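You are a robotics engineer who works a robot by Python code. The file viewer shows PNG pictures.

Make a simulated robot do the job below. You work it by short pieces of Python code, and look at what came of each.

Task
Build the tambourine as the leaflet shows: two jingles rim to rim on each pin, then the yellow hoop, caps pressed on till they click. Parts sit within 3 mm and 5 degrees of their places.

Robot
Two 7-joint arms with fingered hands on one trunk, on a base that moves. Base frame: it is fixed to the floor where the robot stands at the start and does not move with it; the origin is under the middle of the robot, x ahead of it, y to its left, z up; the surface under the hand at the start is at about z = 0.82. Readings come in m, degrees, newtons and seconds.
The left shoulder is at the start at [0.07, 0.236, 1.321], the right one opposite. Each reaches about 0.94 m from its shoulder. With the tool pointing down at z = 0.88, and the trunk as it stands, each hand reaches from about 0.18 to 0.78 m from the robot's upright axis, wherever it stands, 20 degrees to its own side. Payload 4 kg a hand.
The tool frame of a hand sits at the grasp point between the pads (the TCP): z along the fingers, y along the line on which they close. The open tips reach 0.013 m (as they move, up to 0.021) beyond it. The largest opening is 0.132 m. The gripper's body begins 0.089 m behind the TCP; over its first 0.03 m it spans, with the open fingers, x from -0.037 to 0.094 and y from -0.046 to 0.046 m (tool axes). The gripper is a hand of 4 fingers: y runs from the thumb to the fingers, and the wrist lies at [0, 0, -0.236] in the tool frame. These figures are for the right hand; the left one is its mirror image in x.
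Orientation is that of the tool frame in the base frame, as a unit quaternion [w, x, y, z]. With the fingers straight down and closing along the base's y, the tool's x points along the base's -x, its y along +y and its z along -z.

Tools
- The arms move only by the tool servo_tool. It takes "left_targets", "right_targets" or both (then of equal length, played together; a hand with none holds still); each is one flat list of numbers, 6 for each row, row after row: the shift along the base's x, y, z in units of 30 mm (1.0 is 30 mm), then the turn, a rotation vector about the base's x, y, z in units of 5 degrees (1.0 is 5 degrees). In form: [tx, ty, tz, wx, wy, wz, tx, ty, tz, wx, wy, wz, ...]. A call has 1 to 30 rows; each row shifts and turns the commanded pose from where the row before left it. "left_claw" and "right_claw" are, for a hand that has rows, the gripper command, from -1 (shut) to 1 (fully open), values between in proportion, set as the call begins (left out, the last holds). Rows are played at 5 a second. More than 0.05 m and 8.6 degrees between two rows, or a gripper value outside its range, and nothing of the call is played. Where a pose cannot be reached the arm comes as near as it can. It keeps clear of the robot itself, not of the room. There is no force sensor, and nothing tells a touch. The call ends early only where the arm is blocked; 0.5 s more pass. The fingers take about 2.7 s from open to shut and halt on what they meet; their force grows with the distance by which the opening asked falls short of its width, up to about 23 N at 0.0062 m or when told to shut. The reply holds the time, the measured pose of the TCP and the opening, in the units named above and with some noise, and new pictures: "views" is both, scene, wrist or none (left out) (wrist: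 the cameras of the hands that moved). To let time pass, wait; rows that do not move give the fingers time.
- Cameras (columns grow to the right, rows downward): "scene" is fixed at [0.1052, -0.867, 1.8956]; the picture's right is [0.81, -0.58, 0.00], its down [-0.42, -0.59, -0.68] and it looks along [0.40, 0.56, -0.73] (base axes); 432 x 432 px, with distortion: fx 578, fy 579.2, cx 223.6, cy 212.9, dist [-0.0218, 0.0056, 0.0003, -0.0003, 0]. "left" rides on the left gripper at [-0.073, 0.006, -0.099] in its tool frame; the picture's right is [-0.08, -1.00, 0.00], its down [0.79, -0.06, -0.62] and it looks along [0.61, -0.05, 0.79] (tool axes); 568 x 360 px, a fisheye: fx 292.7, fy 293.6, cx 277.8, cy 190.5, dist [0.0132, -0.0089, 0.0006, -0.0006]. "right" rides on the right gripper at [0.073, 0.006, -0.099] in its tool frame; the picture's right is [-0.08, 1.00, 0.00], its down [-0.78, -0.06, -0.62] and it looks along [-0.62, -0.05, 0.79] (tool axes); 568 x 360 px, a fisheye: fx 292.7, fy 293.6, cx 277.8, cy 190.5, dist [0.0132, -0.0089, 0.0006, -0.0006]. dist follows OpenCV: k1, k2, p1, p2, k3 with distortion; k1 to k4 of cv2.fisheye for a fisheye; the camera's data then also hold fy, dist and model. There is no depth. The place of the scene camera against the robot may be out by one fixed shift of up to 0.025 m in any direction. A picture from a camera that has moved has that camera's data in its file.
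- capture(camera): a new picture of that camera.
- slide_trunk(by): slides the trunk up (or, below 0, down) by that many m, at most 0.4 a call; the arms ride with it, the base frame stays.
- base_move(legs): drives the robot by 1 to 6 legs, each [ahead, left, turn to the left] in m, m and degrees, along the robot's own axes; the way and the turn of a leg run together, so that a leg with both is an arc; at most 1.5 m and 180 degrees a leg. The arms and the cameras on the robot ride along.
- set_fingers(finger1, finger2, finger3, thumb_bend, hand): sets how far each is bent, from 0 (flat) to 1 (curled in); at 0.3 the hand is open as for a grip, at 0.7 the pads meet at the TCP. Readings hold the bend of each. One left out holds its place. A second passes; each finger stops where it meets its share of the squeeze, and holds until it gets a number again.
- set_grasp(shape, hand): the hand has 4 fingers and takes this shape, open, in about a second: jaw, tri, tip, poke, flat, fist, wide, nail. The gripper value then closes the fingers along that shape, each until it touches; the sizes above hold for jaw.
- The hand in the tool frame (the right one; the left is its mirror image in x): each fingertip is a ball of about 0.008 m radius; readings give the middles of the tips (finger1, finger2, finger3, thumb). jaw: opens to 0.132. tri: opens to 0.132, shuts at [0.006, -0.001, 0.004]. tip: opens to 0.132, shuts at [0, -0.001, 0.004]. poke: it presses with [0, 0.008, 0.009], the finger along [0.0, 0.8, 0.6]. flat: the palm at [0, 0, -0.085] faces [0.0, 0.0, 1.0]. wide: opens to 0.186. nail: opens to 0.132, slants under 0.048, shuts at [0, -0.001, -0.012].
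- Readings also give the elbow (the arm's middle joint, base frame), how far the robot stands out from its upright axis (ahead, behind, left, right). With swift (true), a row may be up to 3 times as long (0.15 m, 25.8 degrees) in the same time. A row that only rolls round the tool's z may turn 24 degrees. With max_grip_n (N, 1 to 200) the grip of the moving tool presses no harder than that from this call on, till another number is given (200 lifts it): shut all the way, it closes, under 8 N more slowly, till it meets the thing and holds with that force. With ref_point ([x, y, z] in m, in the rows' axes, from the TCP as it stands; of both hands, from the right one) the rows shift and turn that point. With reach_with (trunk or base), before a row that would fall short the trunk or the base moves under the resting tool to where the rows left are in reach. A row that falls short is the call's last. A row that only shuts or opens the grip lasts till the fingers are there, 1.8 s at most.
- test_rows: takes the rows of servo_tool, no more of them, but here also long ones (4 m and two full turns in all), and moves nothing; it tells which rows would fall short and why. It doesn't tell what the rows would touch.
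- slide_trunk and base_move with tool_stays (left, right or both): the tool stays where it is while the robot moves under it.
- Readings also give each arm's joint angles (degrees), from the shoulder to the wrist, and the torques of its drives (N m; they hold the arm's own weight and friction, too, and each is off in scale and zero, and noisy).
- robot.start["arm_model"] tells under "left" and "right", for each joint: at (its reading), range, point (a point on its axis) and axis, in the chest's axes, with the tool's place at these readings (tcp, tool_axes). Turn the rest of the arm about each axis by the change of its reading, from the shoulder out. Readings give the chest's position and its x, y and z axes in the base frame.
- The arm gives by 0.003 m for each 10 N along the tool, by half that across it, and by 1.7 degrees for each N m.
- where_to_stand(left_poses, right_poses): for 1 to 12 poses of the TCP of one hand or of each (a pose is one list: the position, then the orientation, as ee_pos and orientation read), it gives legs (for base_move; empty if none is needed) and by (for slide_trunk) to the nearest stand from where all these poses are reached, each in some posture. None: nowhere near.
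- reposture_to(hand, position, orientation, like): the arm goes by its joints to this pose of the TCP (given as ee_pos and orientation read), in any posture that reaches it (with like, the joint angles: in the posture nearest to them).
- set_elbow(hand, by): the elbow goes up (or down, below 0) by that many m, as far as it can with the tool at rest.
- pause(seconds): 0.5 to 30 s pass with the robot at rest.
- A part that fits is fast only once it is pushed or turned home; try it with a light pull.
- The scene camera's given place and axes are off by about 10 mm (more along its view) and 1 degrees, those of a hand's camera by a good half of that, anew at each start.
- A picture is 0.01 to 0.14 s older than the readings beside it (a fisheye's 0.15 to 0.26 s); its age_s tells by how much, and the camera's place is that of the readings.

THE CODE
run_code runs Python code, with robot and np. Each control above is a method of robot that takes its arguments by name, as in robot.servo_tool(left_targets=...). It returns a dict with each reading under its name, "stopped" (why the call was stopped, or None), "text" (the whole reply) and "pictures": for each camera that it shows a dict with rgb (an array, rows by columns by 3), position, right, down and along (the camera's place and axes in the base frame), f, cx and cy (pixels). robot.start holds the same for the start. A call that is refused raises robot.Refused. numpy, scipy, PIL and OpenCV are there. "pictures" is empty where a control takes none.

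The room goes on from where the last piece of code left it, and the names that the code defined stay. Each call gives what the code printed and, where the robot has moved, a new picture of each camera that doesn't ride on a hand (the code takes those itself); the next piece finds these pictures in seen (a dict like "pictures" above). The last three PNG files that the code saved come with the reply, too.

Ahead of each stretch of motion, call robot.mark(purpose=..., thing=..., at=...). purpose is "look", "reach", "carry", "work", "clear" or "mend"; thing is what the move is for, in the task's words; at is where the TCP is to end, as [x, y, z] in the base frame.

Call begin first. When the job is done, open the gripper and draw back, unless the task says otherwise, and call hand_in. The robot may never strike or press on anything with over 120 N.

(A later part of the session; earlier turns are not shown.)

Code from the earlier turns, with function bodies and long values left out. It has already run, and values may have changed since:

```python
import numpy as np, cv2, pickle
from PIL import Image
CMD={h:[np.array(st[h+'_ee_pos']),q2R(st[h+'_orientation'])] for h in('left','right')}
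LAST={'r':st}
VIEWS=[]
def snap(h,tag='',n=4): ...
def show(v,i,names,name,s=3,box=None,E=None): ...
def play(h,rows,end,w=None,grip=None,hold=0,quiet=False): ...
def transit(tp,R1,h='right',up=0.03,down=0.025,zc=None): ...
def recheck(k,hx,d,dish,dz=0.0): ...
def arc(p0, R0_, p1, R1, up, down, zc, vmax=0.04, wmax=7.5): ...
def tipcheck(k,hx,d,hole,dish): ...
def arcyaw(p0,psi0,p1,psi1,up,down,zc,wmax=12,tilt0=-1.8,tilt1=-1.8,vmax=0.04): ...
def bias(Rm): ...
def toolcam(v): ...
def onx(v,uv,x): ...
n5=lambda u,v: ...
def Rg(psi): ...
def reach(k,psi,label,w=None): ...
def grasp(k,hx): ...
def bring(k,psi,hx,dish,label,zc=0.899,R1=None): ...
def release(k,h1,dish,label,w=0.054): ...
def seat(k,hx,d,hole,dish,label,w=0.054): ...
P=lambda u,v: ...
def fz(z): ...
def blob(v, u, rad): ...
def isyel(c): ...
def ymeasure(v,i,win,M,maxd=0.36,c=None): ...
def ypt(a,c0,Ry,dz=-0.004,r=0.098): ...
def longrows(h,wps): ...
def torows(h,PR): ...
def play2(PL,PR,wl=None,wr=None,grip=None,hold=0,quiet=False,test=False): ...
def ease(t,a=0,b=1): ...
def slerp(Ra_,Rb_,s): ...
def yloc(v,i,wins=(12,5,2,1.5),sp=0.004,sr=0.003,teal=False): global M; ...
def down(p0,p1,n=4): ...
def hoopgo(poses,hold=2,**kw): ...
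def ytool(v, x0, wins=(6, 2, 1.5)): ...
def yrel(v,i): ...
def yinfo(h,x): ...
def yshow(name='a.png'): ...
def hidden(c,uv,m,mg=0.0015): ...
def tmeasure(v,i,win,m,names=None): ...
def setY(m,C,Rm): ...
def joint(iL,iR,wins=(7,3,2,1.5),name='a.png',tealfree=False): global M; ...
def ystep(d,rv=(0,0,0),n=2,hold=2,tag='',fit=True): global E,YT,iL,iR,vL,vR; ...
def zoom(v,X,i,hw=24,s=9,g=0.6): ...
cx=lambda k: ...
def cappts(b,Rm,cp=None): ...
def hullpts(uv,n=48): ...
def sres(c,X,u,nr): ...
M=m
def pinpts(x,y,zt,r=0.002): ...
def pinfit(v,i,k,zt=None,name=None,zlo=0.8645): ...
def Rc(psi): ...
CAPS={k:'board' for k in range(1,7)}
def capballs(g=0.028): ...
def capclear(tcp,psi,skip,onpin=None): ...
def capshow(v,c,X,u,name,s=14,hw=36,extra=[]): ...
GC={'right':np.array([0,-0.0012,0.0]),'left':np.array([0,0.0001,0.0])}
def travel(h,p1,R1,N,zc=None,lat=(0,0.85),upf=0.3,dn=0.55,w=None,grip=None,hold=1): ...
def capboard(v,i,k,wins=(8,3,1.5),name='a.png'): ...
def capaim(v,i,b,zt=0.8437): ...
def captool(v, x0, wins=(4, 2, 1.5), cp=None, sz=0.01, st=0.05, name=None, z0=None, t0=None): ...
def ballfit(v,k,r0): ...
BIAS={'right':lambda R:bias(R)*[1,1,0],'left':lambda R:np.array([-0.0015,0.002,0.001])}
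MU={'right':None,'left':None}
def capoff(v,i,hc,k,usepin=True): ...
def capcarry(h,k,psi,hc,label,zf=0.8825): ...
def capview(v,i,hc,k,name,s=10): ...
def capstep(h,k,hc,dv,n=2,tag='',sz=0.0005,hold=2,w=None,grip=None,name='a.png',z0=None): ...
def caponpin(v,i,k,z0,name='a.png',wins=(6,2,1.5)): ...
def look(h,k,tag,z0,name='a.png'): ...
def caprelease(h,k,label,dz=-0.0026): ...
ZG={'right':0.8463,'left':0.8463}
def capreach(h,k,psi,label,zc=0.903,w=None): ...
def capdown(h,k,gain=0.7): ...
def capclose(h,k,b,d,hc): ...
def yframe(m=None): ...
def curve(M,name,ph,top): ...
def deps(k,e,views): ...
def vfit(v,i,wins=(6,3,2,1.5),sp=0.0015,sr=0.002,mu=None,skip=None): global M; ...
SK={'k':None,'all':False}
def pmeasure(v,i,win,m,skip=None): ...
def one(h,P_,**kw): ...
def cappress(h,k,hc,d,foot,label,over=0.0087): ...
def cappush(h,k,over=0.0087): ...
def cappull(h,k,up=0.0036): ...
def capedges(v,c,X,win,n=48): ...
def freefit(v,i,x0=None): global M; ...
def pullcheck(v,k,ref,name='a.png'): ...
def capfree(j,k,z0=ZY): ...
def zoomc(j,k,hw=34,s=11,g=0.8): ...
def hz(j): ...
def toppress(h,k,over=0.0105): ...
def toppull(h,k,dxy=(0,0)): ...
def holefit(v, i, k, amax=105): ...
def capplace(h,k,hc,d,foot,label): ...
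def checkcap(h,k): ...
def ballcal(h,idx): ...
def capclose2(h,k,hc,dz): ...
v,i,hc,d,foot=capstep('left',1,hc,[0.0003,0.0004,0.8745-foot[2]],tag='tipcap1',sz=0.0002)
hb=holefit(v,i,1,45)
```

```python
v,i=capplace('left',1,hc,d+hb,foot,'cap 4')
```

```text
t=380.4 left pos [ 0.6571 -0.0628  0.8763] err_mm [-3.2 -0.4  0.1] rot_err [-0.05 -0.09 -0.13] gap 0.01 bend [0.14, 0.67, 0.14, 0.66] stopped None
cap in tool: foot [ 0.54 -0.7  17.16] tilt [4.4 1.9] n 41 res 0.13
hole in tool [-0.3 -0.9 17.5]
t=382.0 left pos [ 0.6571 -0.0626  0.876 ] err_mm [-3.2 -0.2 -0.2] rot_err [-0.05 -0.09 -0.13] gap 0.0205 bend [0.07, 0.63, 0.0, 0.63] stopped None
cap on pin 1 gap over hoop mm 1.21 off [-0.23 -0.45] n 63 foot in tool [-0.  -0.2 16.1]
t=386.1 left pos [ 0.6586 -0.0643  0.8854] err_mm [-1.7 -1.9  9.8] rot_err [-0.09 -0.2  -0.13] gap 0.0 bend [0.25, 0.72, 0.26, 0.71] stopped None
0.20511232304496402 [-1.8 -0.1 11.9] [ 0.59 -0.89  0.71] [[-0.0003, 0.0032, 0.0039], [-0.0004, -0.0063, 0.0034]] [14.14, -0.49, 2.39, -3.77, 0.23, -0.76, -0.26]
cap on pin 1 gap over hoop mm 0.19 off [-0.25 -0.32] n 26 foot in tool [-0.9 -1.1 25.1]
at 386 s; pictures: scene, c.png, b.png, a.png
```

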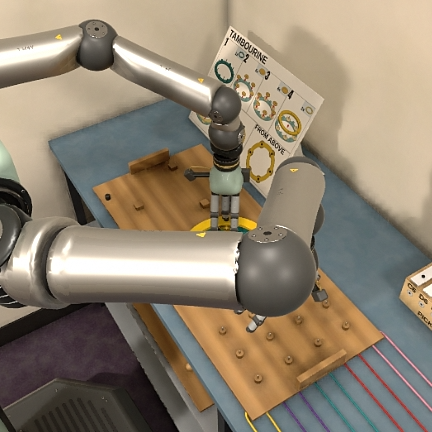

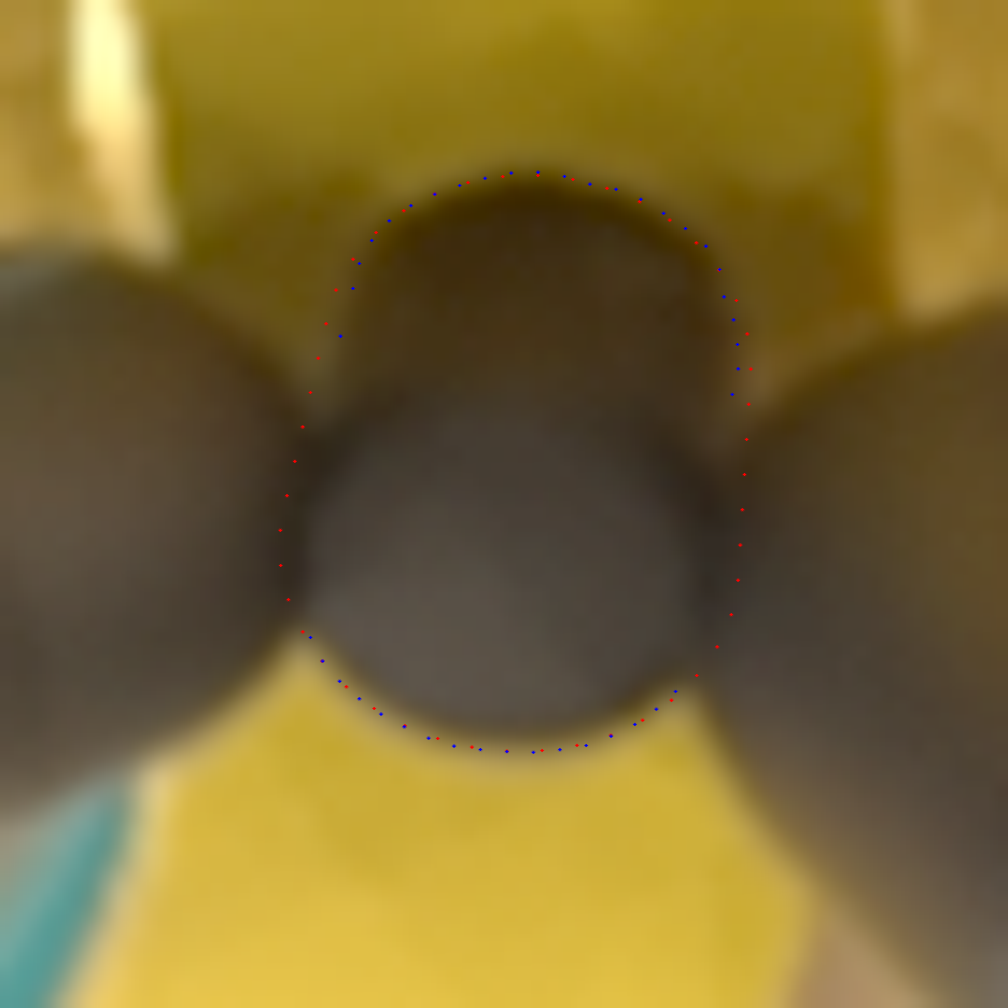

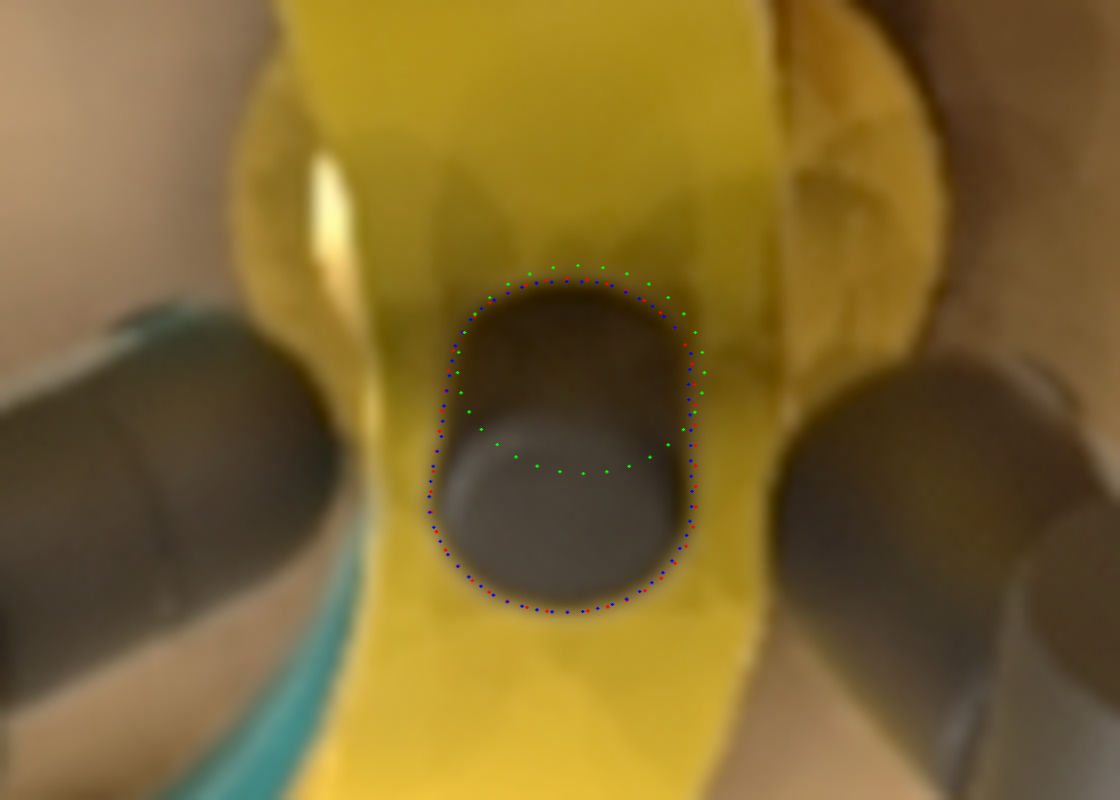

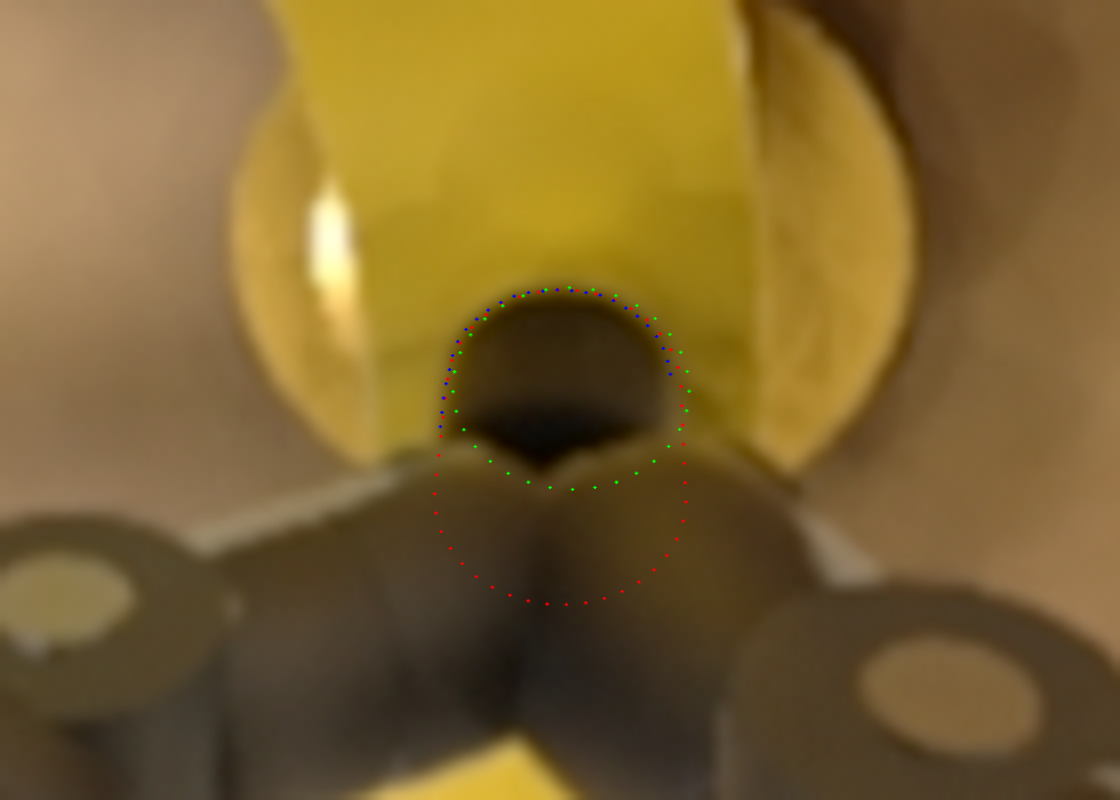

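```python
lift,gap=checkcap('left',1)
```

```text
t=391.0 left pos [ 0.6581 -0.0626  0.8781] err_mm [-2.4 -0.4  1.7] rot_err [-0.05 -0.09 -0.13] gap 0.0113 bend [0.16, 0.67, 0.18, 0.67] stopped None
t=392.1 left pos [ 0.6578 -0.062   0.881 ] err_mm [-2.7  0.2  0.6] rot_err [-0.05 -0.09 -0.13] gap 0.0111 bend [0.16, 0.67, 0.2, 0.67] stopped None
[24.88, -1.08, 7.61, -4.63, -0.43, -0.05, -0.11]
cap on pin 1 gap over hoop mm 0.43 off [-0.08 -0.22] n 41 foot in tool [-0.3  0.  17.2]
   regrip1 res 0.32 [('yP0', 32)] near z 17.6 far z 23.6 rel pose-cmd [-1.4  1.   3.3] rot [ 0.61 -0.03  0.48]
cap on pin 1 gap over hoop mm 0.65 off [-0.04 -0.16] n 38 foot in tool [-0.4 -0.2 17.7]
   pullcap1 res 0.3 [('yP0', 32)] near z 18.3 far z 26.2 rel pose-cmd [-1.3  1.   0.1] rot [0.17 0.29 0.43]
side lifted mm 1.9 cap gap mm [np.float64(0.43), np.float64(0.65)]
at 392 s; pictures: scene, a.png
```

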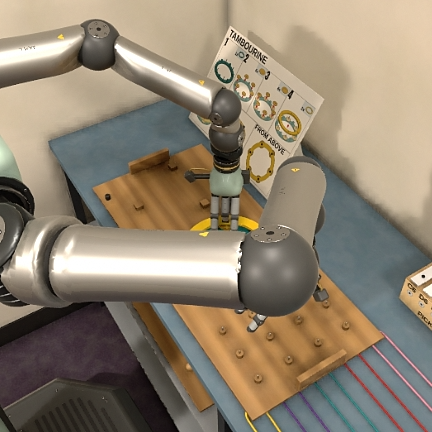

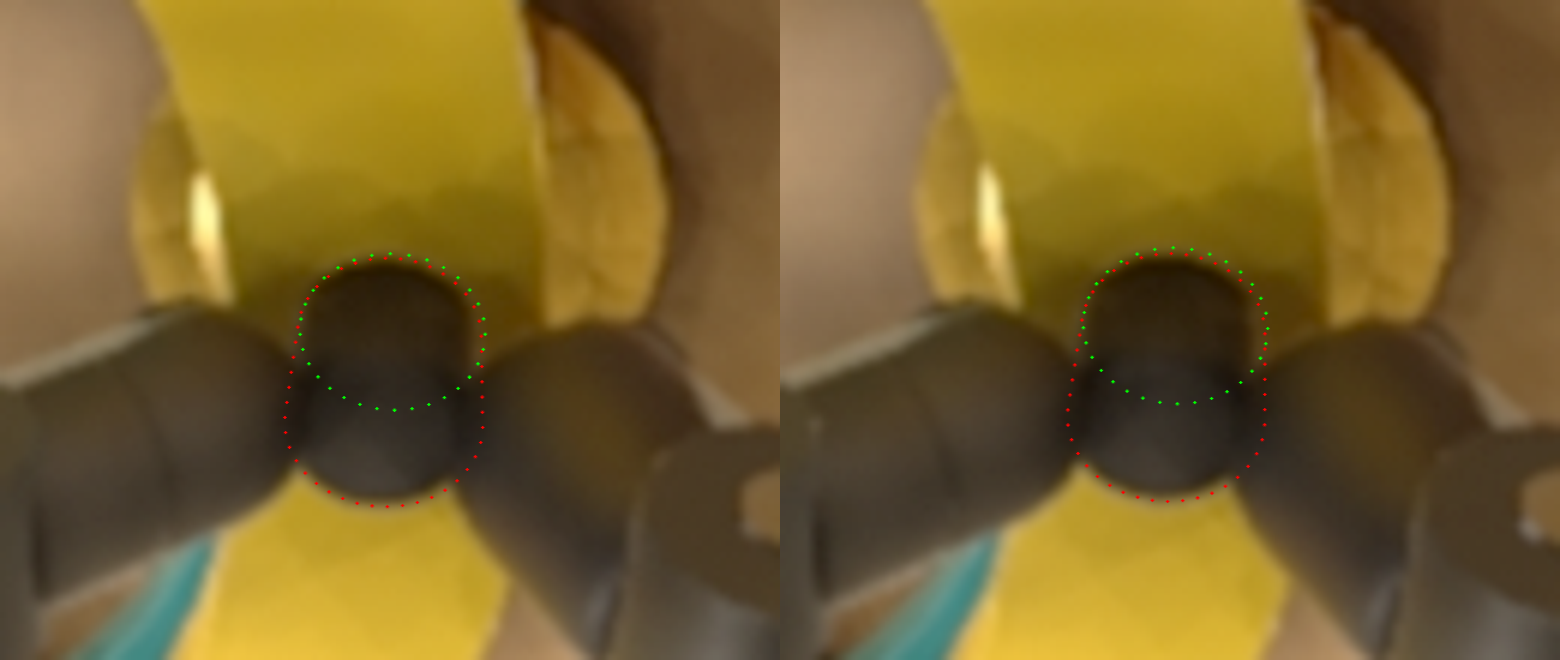

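```python
v,i,x=caprelease('left',1,'cap 4',dz=-0.0034); CAPS[2]='on'; SK.update(k=None,all=False)
print(CMD['left'], [ (k,M[f'c{k}x'],M[f'c{k}y']) for k in (1,2,3)], ZG)
for k,psi in ((1,105),(3,65)):
    R1=Rc(psi); X=np.array([M[f'c{k}x'],M[f'c{k}y'],0.8418]); tp=X-R1@(GC['left']+[0,0,0.0045])-np.array([-0.002,0.0005,0.002]); print(k,tp,capclear(tp,psi,k))
```

```text
t=394.4 left pos [ 0.6584 -0.0603  0.8775] err_mm [-2.1  1.9  0.5] rot_err [-0.05 -0.09 -0.13] gap 0.0271 bend [0.01, 0.62, 0.03, 0.62] stopped None
view 180 relcap1 n 142 [('yP0', 31)] res 0.23 dv [-2.2  2.2  0.1  5.4  5.4 -0.7] true-cmd [-1.1  0.4  2.9] z 0.8799 hoop 0.6043 -0.1428 -3.72
cap on pin 1 gap over hoop mm 0.51 off [-0.06 -0.34] n 64 foot in tool [-0.7 -0.5 17.2]
   tips [[0.0008, 0.0221, 0.0046], [0.0002, -0.0232, 0.0038]] torques [23.78, -1.39, 6.6, -4.89, -0.28, 0.11, -0.25]
[array([ 0.6605, -0.0622,  0.877 ]), array([[ 0.766 , -0.6423, -0.0258],
       [-0.6428, -0.7654, -0.0307],
       [ 0.    ,  0.0401, -0.9992]])] [(1, np.float64(0.467219368739171), np.float64(0.2049982480889774)), (2, np.float64(0.45749955570200584), np.float64(0.10756150577081267)), (3, np.float64(0.470944666485406), np.float64(0.02272756229320082))] {'right': 0.8463, 'left': 0.8458}
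1 [0.4695 0.2045 0.8443] (np.float64(63.2), 'block')
3 [0.4732 0.022  0.8443] (np.float64(40.1), 'j2')
at 394 s; pictures: scene, a.png
```

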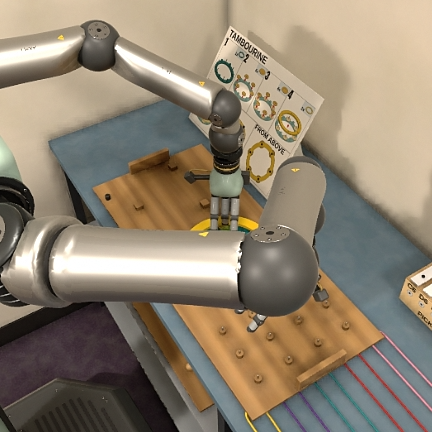

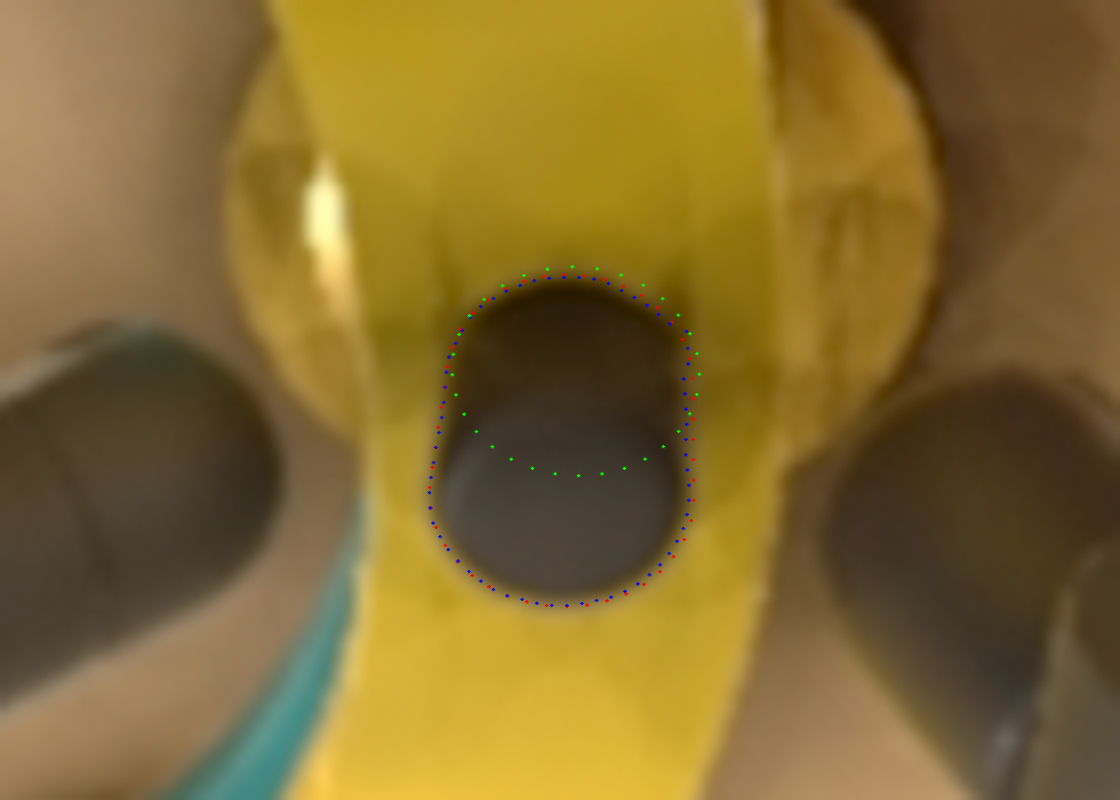

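```python
def lreach(k,psi,label,zc=0.903,bias=(-0.002,0.0005,0.002)):
    h='left'; R1=Rc(psi); X=np.array([M[f'c{k}x'],M[f'c{k}y'],0.8418]); tp=X-R1@(GC[h]+[0,0,0.0045])-np.array(bias); p0,R0_=CMD[h]
    robot.mark(purpose='reach',thing=label,at=[float(x) for x in tp]); t1=np.r_[tp[:2],0.862]
    up=[z for z in(p0[2]+0.008,p0[2]+0.018) if z<zc-0.003]+[zc]
    play(h,[arc(p0,R0_,t1,R1,up,[zc-0.008,t1[2]+0.014,t1[2]+0.003,t1[2]],zc)],(t1,R1),hold=2,grip=3)
    v=snap(h,f'hoverc{k}'); hc=captool(v,np.r_[0,0,0.036,np.radians(2.3),0],st=0.003,wins=(12,8,3,1.5),name='a.png',sz=0.002)
    Image.fromarray(v['rgb']).resize((1136,720)).save('b.png')
    return v,hc
v,hc=lreach(1,105,'cap 5')
```

```text
t=399.1 left pos [0.4651 0.2055 0.8638] err_mm [-4.4  1.   1.8] rot_err [-0.   -0.18 -0.05] gap 0.0273 bend [0.02, 0.62, 0.01, 0.62] stopped None
cap in tool: foot [ 2.27 -1.65 35.4 ] tilt [ 2.3 -0. ] n 64 res 0.09
at 399 s; pictures: scene, a.png, b.png
```

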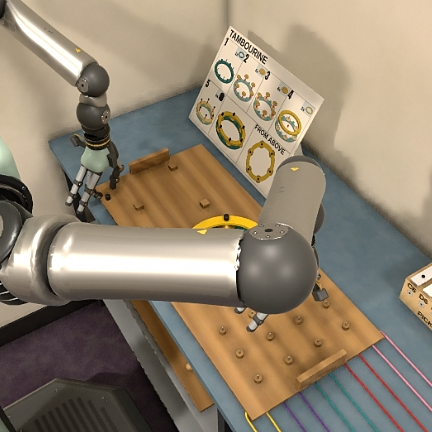

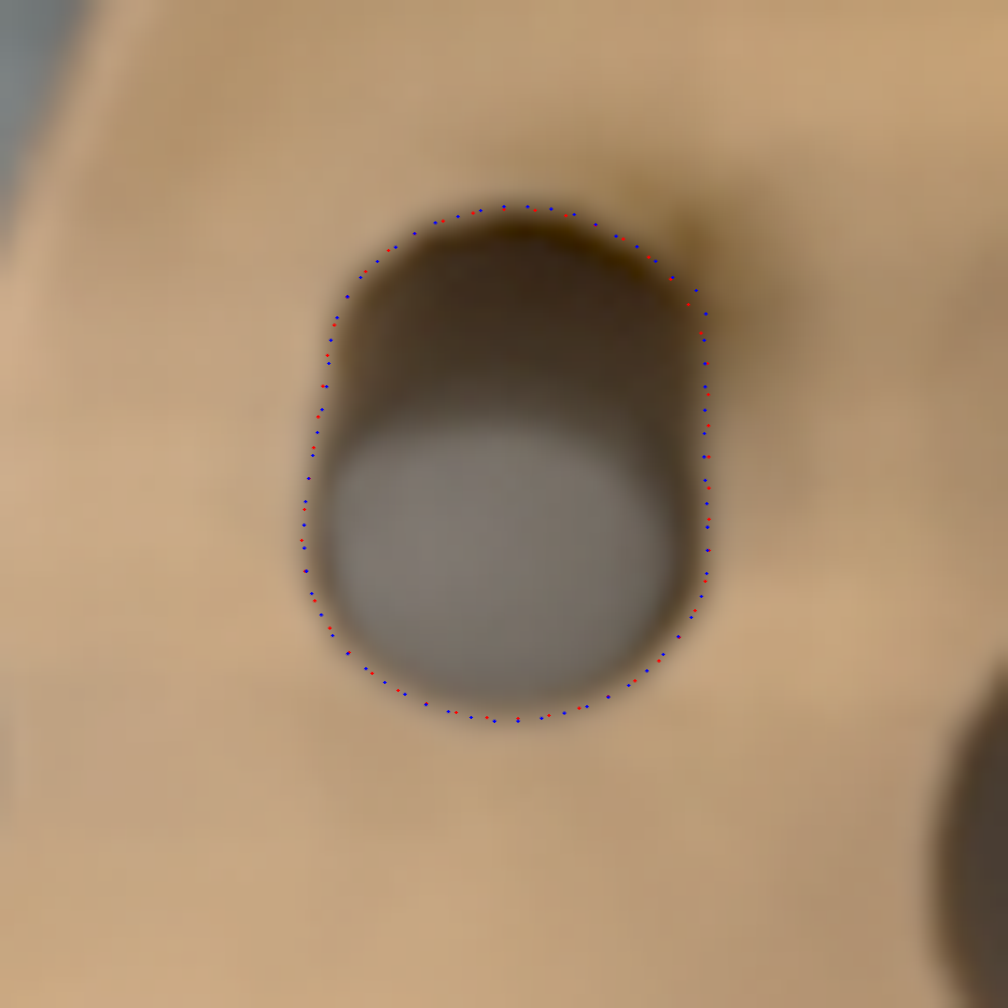

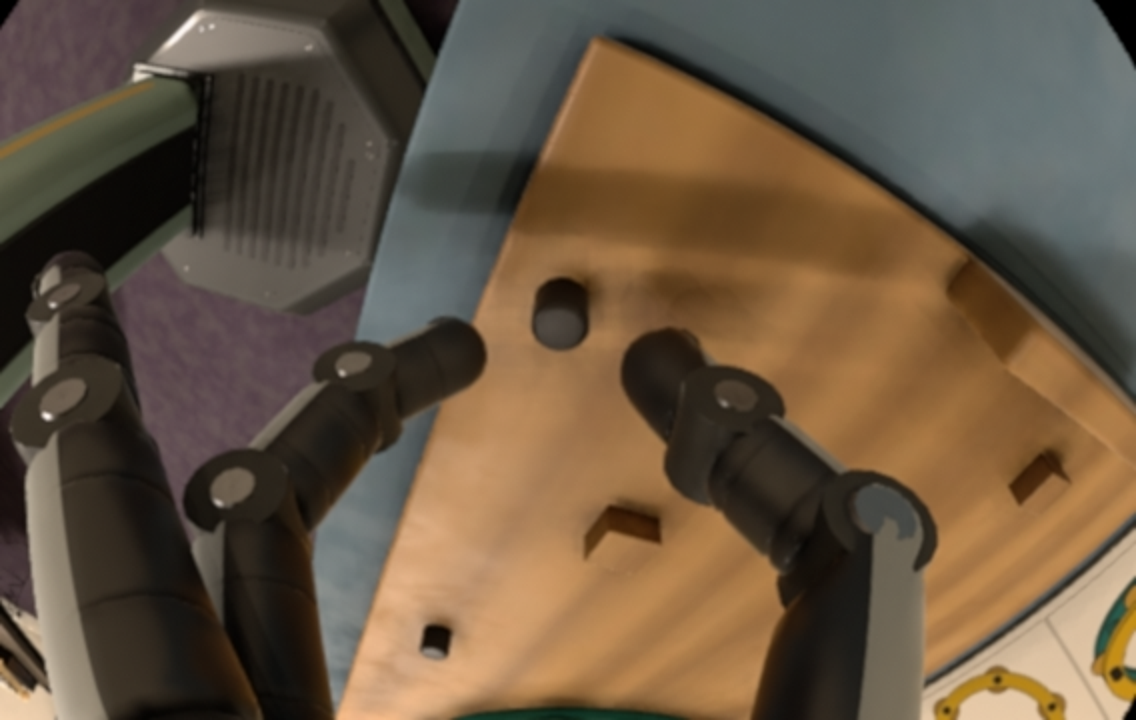

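```python
def ldown(k,hc,gain=0.6,zc=None):
    h='left'; p0,R1=CMD[h]; d=R1@(hc[:3]-np.r_[GC[h][0],GC[h][1]-0.0004,0.0172]); print('aim',np.round(d*1000,1))
    p1=p0+d*[gain,gain,1]; p1[2]=np.clip(p1[2],0.843,0.845) if zc is None else zc
    one(h,[(p,R1) for p in down(p0,p1)],hold=2)
    v=snap(h,f'atc{k}'); h2=captool(v,np.r_[0,0,0.0172,np.radians(2.3),0],st=0.003,wins=(8,3,1.5),name='a.png',sz=0.002); print(v['tips'][[1,3]].tolist())
    return v,h2
v,hc=ldown(1,hc)
```

```text
aim [  1.2  -2.1 -18.2]
t=400.4 left pos [0.4681 0.2048 0.8444] err_mm [-2.1  1.6  0.6] rot_err [-0.   -0.18 -0.05] gap 0.0273 bend [0.02, 0.62, 0.01, 0.62] stopped None
cap in tool: foot [ 0.04  0.23 17.26] tilt [ 2.2 -0. ] n 62 res 0.12
[[0.0008, 0.0221, 0.0046], [0.0002, -0.0232, 0.0038]]
at 400 s; pictures: scene, a.png
```

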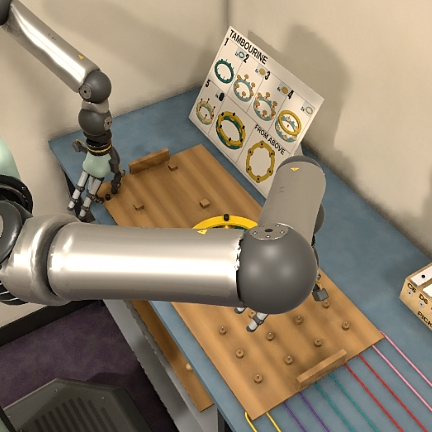

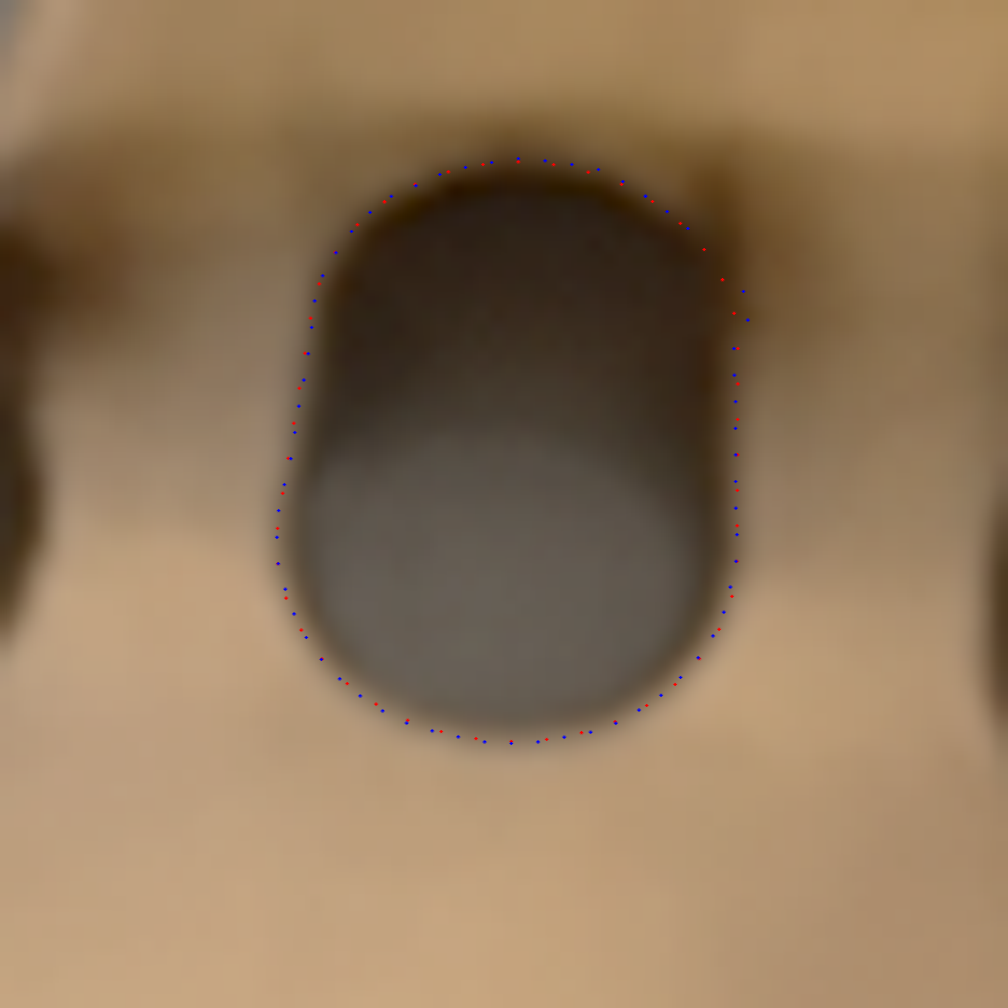

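```python
hc=capclose2('left',1,hc,-0.0005)
```

```text
t=403.2 left pos [0.4677 0.2043 0.8442] err_mm [-2.2  1.3  0.9] rot_err [-0.   -0.18 -0.05] gap 0.0094 bend [0.12, 0.67, 0.13, 0.67] stopped None
cap in tool: foot [-0.6  -0.53 16.71] tilt [ 2.3 -0.5] n 28 res 0.05
[[0.0, 0.0135, 0.0053], [-0.0001, -0.0157, 0.0044]]
at 403 s; pictures: scene, a.png
```

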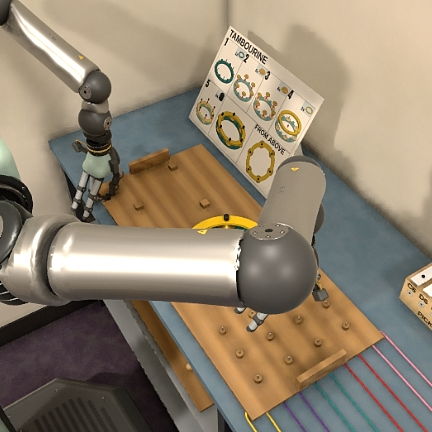

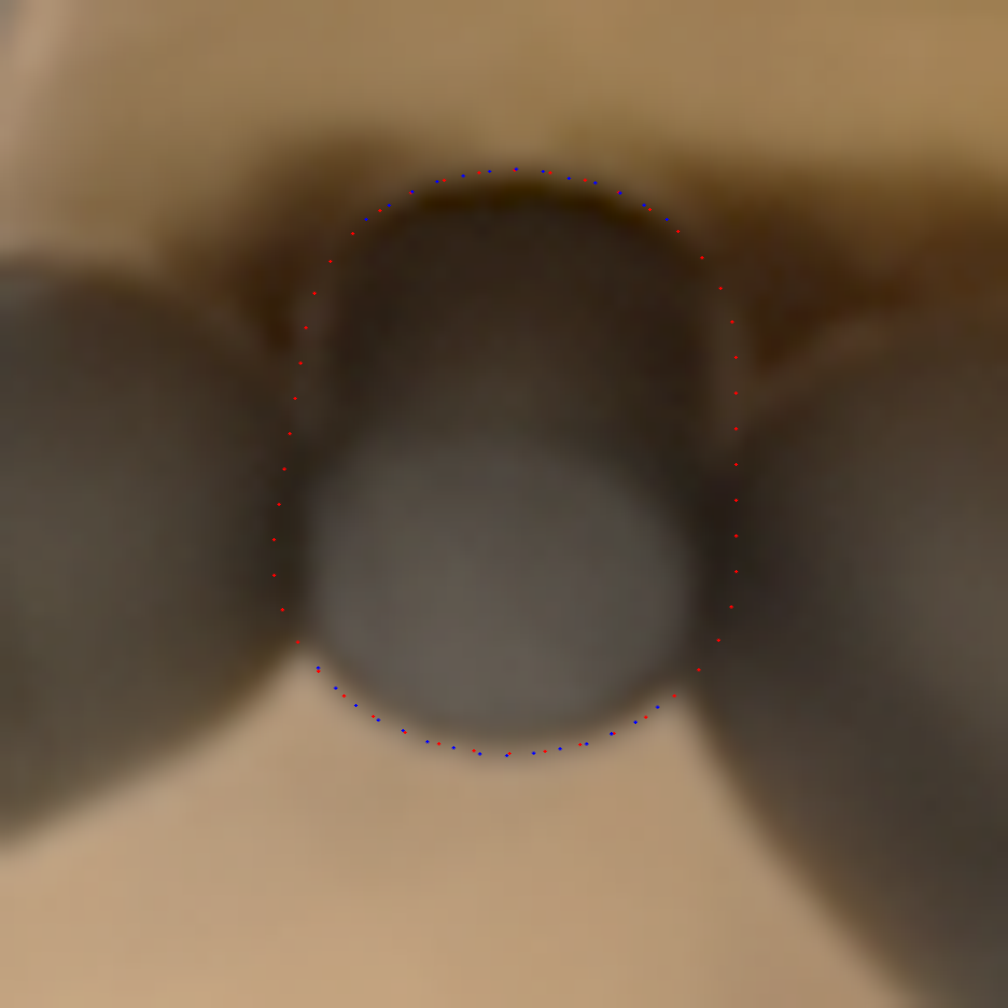

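```python
BIAS['left']=lambda R:np.array([-0.0015,0.0007,0.002])
SK.update(k=3,all=False); v,i,hc,d,foot=capcarry('left',3,90,hc,'cap 5'); hb=holefit(v,i,3)
```

```text
clear at pin (np.float64(60.6), 'j2')
t=408.7 left pos [ 0.5054 -0.1363  0.899 ] err_mm [-2.5  1.4  1.8] rot_err [0.   0.13 0.16] gap 0.0093 bend [0.12, 0.67, 0.13, 0.67] stopped None
view 184 hover_cap3 n 283 [('yP0', 19), ('yP1', 13), ('yP3', 12), ('yP4', 32), ('yP5', 11)] res 0.32 dv [0.5 3.7 0.3 1.8 0.6 1.6] true-cmd [-1.5  0.3  3. ] z 0.9002 hoop 0.6043 -0.1426 -3.58
cap in tool: foot [-0.36 -0.72 16.87] tilt [2.3 0.2] n 44 res 0.08
pin-foot mm [-0.17  0.58] foot z 0.8833 lean [0.  0.1]
pin seen off model mm [0.06 0.84] 14
hole off model mm [ 0.06 -0.1 ] n 23
at 409 s; pictures: scene, a.png, b.png
```

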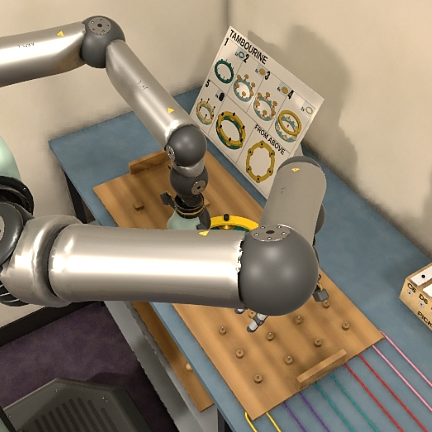

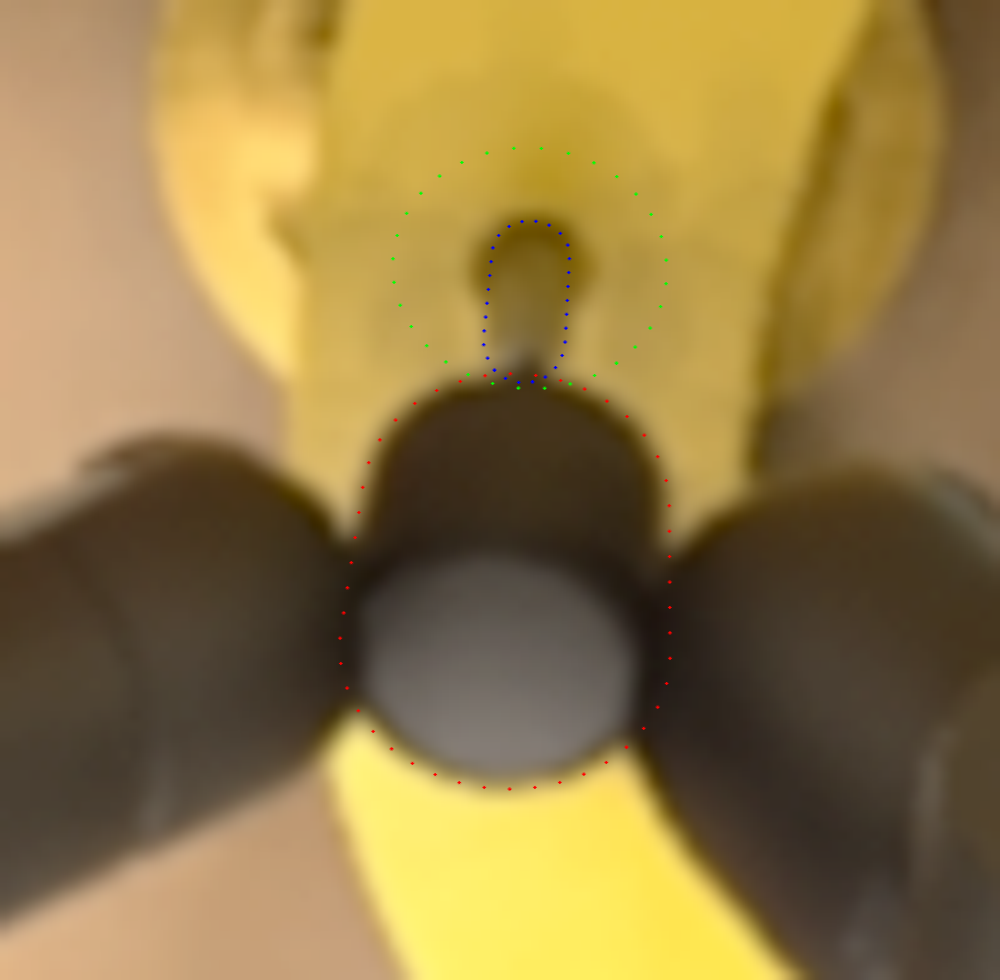

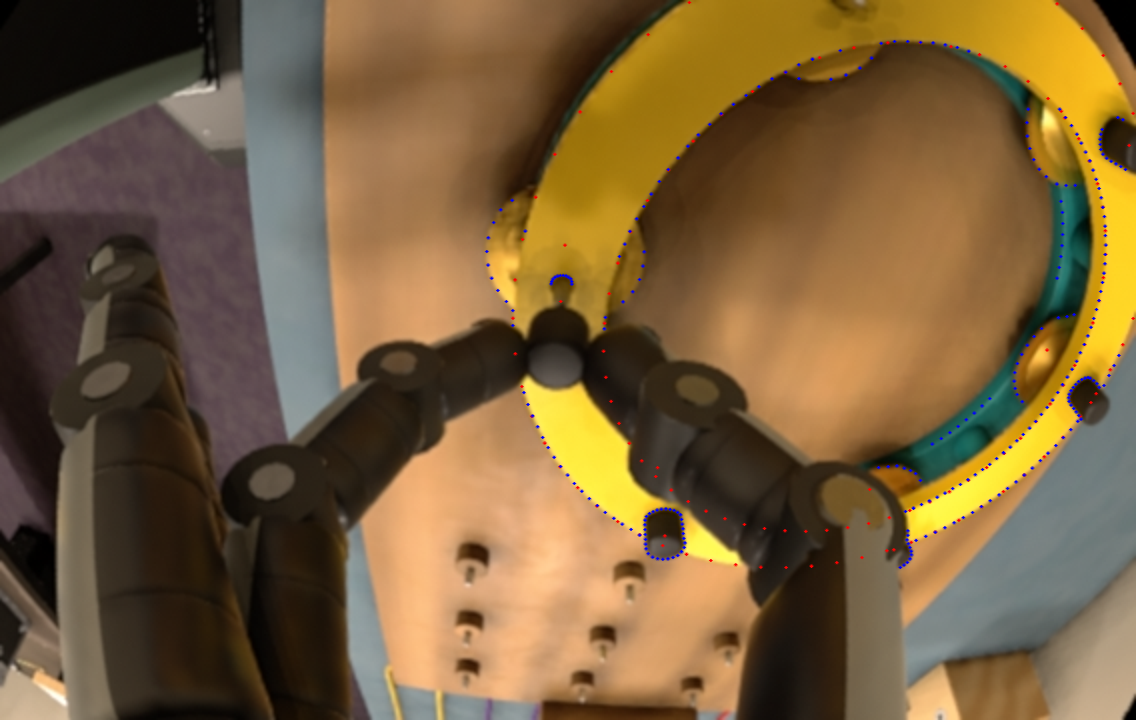

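```python
SK.update(k=3,all=True); v,i,hc,d,foot=capstep('left',3,hc,[-0.0001,0.0001,0.8745-foot[2]],tag='tipcap3',sz=0.0002); hb=holefit(v,i,3,45)
```

```text
t=409.6 left pos [ 0.5053 -0.1348  0.8882] err_mm [-2.5  2.8 -0.2] rot_err [ 0.16  0.13 -0.33] gap 0.0093 bend [0.12, 0.67, 0.13, 0.67] stopped None
view 185 tipcap3 n 241 [('yP0', 15), ('yP4', 32), ('yP5', 17)] res 0.34 dv [-0.7  3.8  0.1  8.2  1.   1.7] true-cmd [-2.   0.6  2.9] z 0.8913 hoop 0.6043 -0.1424 -3.54
cap in tool: foot [-0.39 -0.72 16.87] tilt [2.3 0.1] n 42 res 0.12
pin-foot mm [0.5  0.07] foot z 0.8744 lean [ 0.  -0.3]
   tips [[-0.0004, 0.0125, 0.0051], [-0.0001, -0.0157, 0.0044]] torques [19.16, -0.44, 7.58, -3.38, -0.33, 0.1, -0.25]
hole off model mm [ 0.01 -0.82] n 25
at 410 s; pictures: scene, a.png
```

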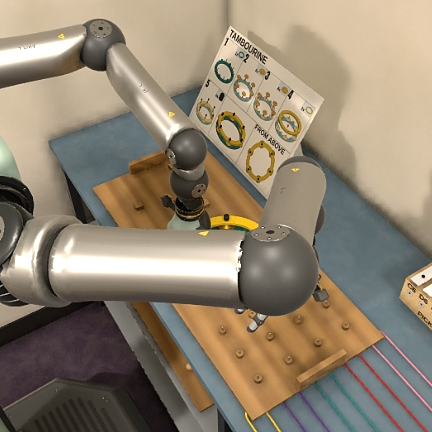

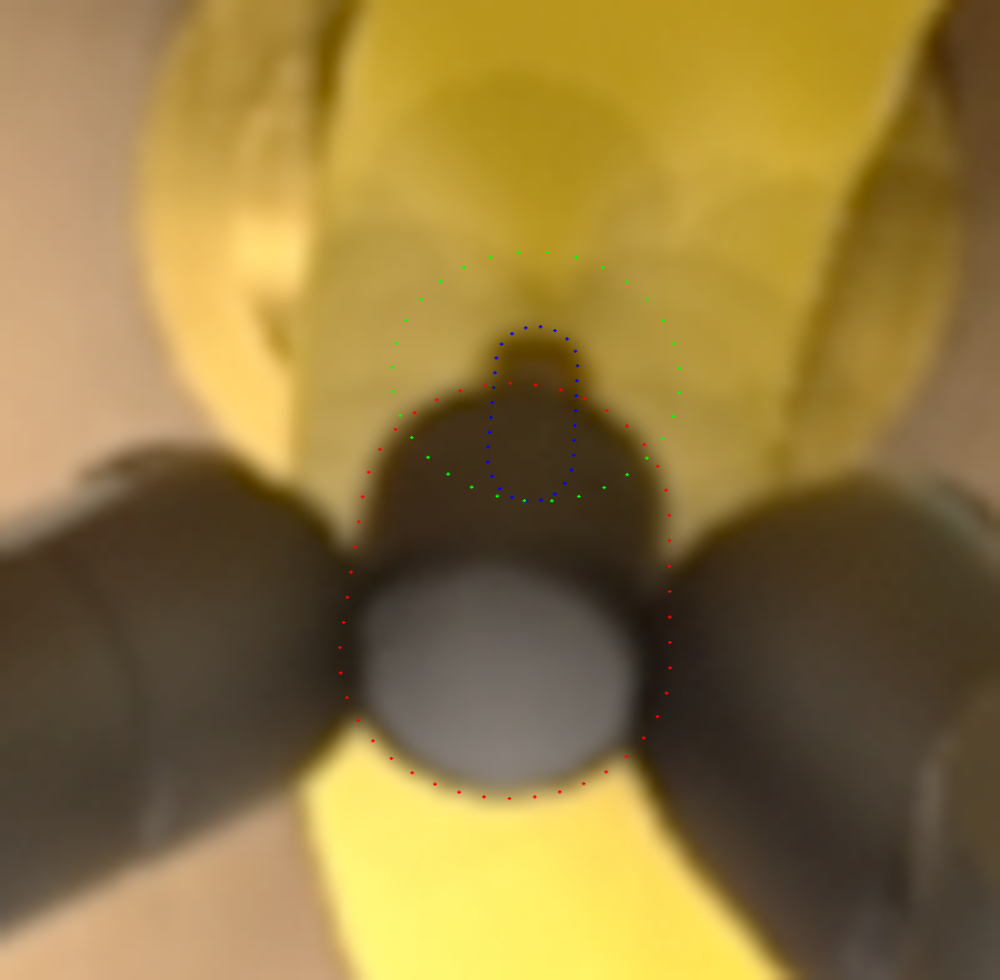

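```python
v=snap('left','tipcap3b'); i=len(VIEWS)-1; E=vfit(v,i,mu=MU['left'],sr=0.005); v['E']=E
hc=captool(v,hc,sz=0.0002,st=0.05,wins=(5,2,1.5)); d,foot=capoff(v,i,hc,3); hb=holefit(v,i,3,45); show(v,i,['yO','yI'],'b.png',s=2,E=E); capview(v,i,hc,3,'a.png')
```

```text
view 186 tipcap3b n 241 [('yP0', 15), ('yP4', 28), ('yP5', 17)] res 0.32 dv [-0.6  3.7 -0.1  7.8  0.8  0.8] true-cmd [-2.   0.7  3. ] z 0.8914 hoop 0.6044 -0.1423 -3.52
cap in tool: foot [-0.41 -0.72 16.85] tilt [2.3 0.1] n 41 res 0.13
pin-foot mm [0.5  0.08] foot z 0.8745 lean [ 0.1 -0.3]
hole off model mm [-0.02 -0.91] n 25
at 410 s; pictures: b.png, a.png
```

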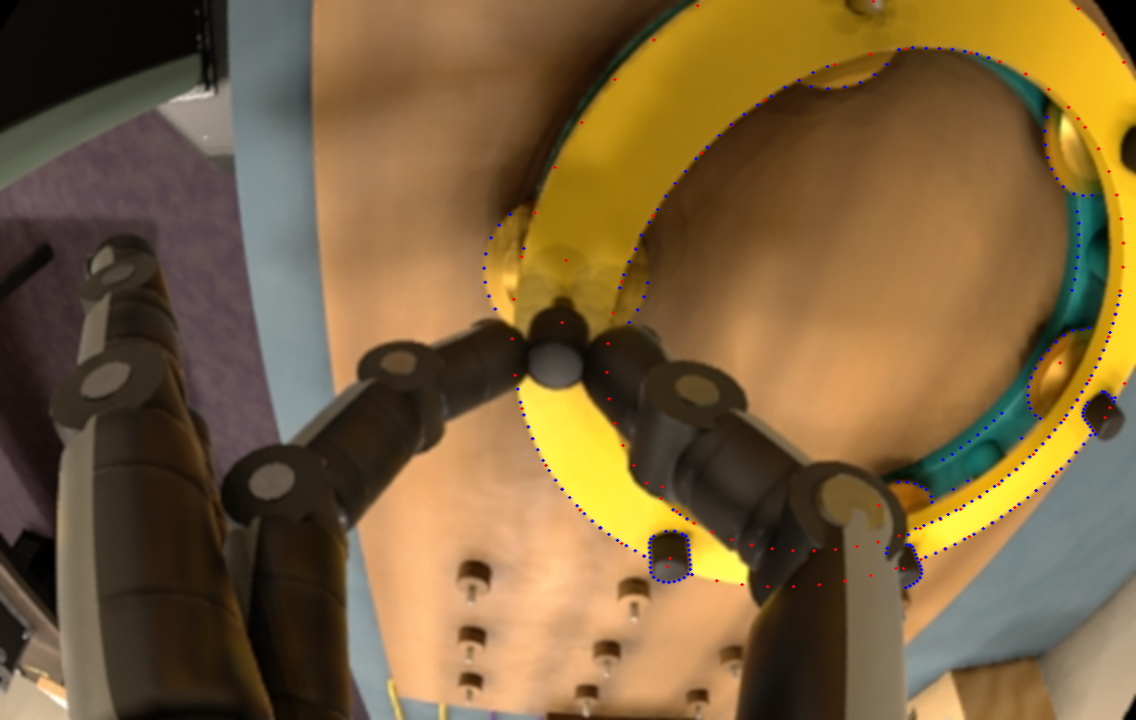

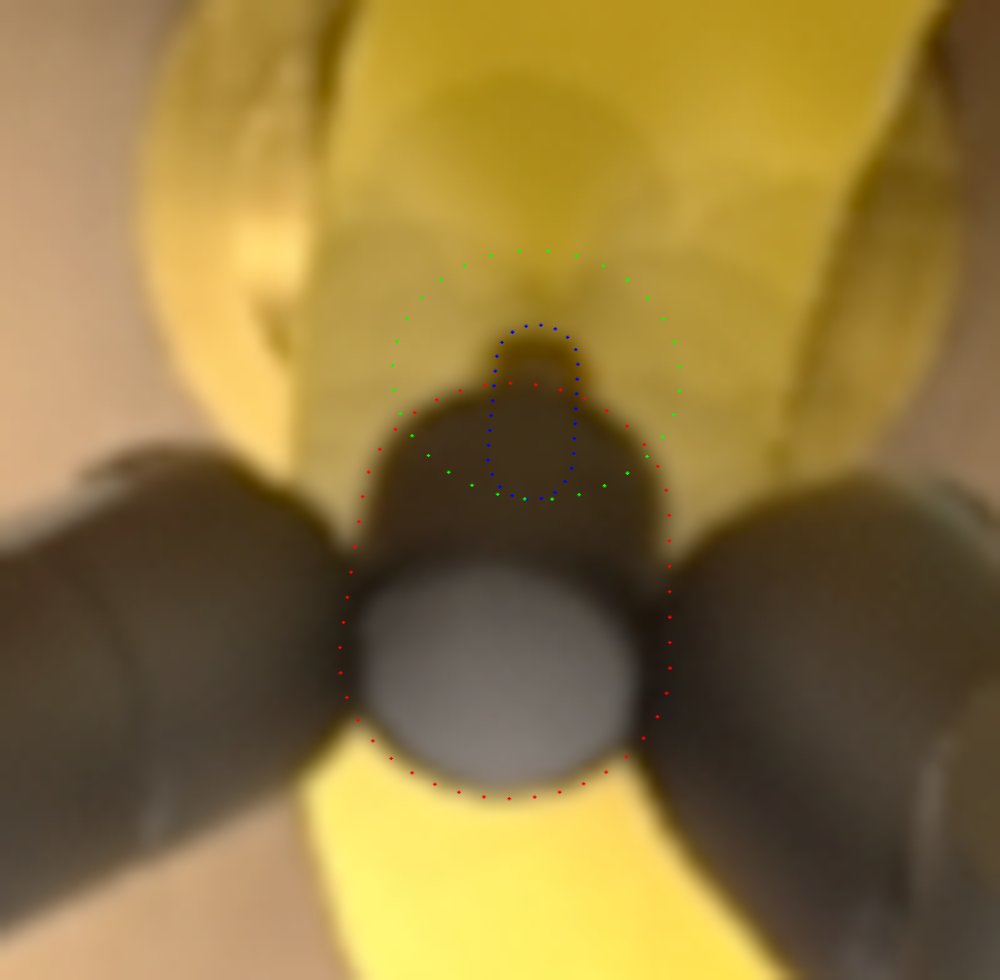

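```python
v,i=capplace('left',3,hc,d+0.8*hb,foot,'cap 5')
```

```text
t=411.1 left pos [ 0.5057 -0.1364  0.8775] err_mm [-2.6  1.8  1. ] rot_err [ 0.16  0.13 -0.33] gap 0.0094 bend [0.12, 0.67, 0.13, 0.67] stopped None
cap in tool: foot [-0.1  -0.61 16.64] tilt [ 1.8 -3.9] n 43 res 0.18
hole in tool [-1.2 -0.3 16.7]
t=412.6 left pos [ 0.5059 -0.1361  0.877 ] err_mm [-2.4  2.1  0.5] rot_err [ 0.16  0.13 -0.17] gap 0.0201 bend [0.06, 0.63, 0.01, 0.64] stopped None
cap on pin 3 gap over hoop mm 2.46 off [ 0.22 -0.15] n 64 foot in tool [-0.8 -0.3 14. ]
t=416.6 left pos [ 0.5055 -0.1361  0.8868] err_mm [-2.8  2.1 10.9] rot_err [-0.01  0.13 -0.32] gap 0.0 bend [0.26, 0.72, 0.25, 0.7] stopped None
0.33673790662411224 [-1.7  0.5 12.9] [ 0.32  0.08 -0.29] [[0.0002, 0.0043, 0.0043], [-0.0003, -0.0074, 0.0041]] [12.62, -0.9, 2.07, -4.57, 0.62, -1.12, -0.22]
cap on pin 3 gap over hoop mm 1.67 off [ 0.19 -0.03] n 30 foot in tool [-1.3 -1.  24.9]
at 417 s; pictures: scene, c.png, b.png, a.png
```

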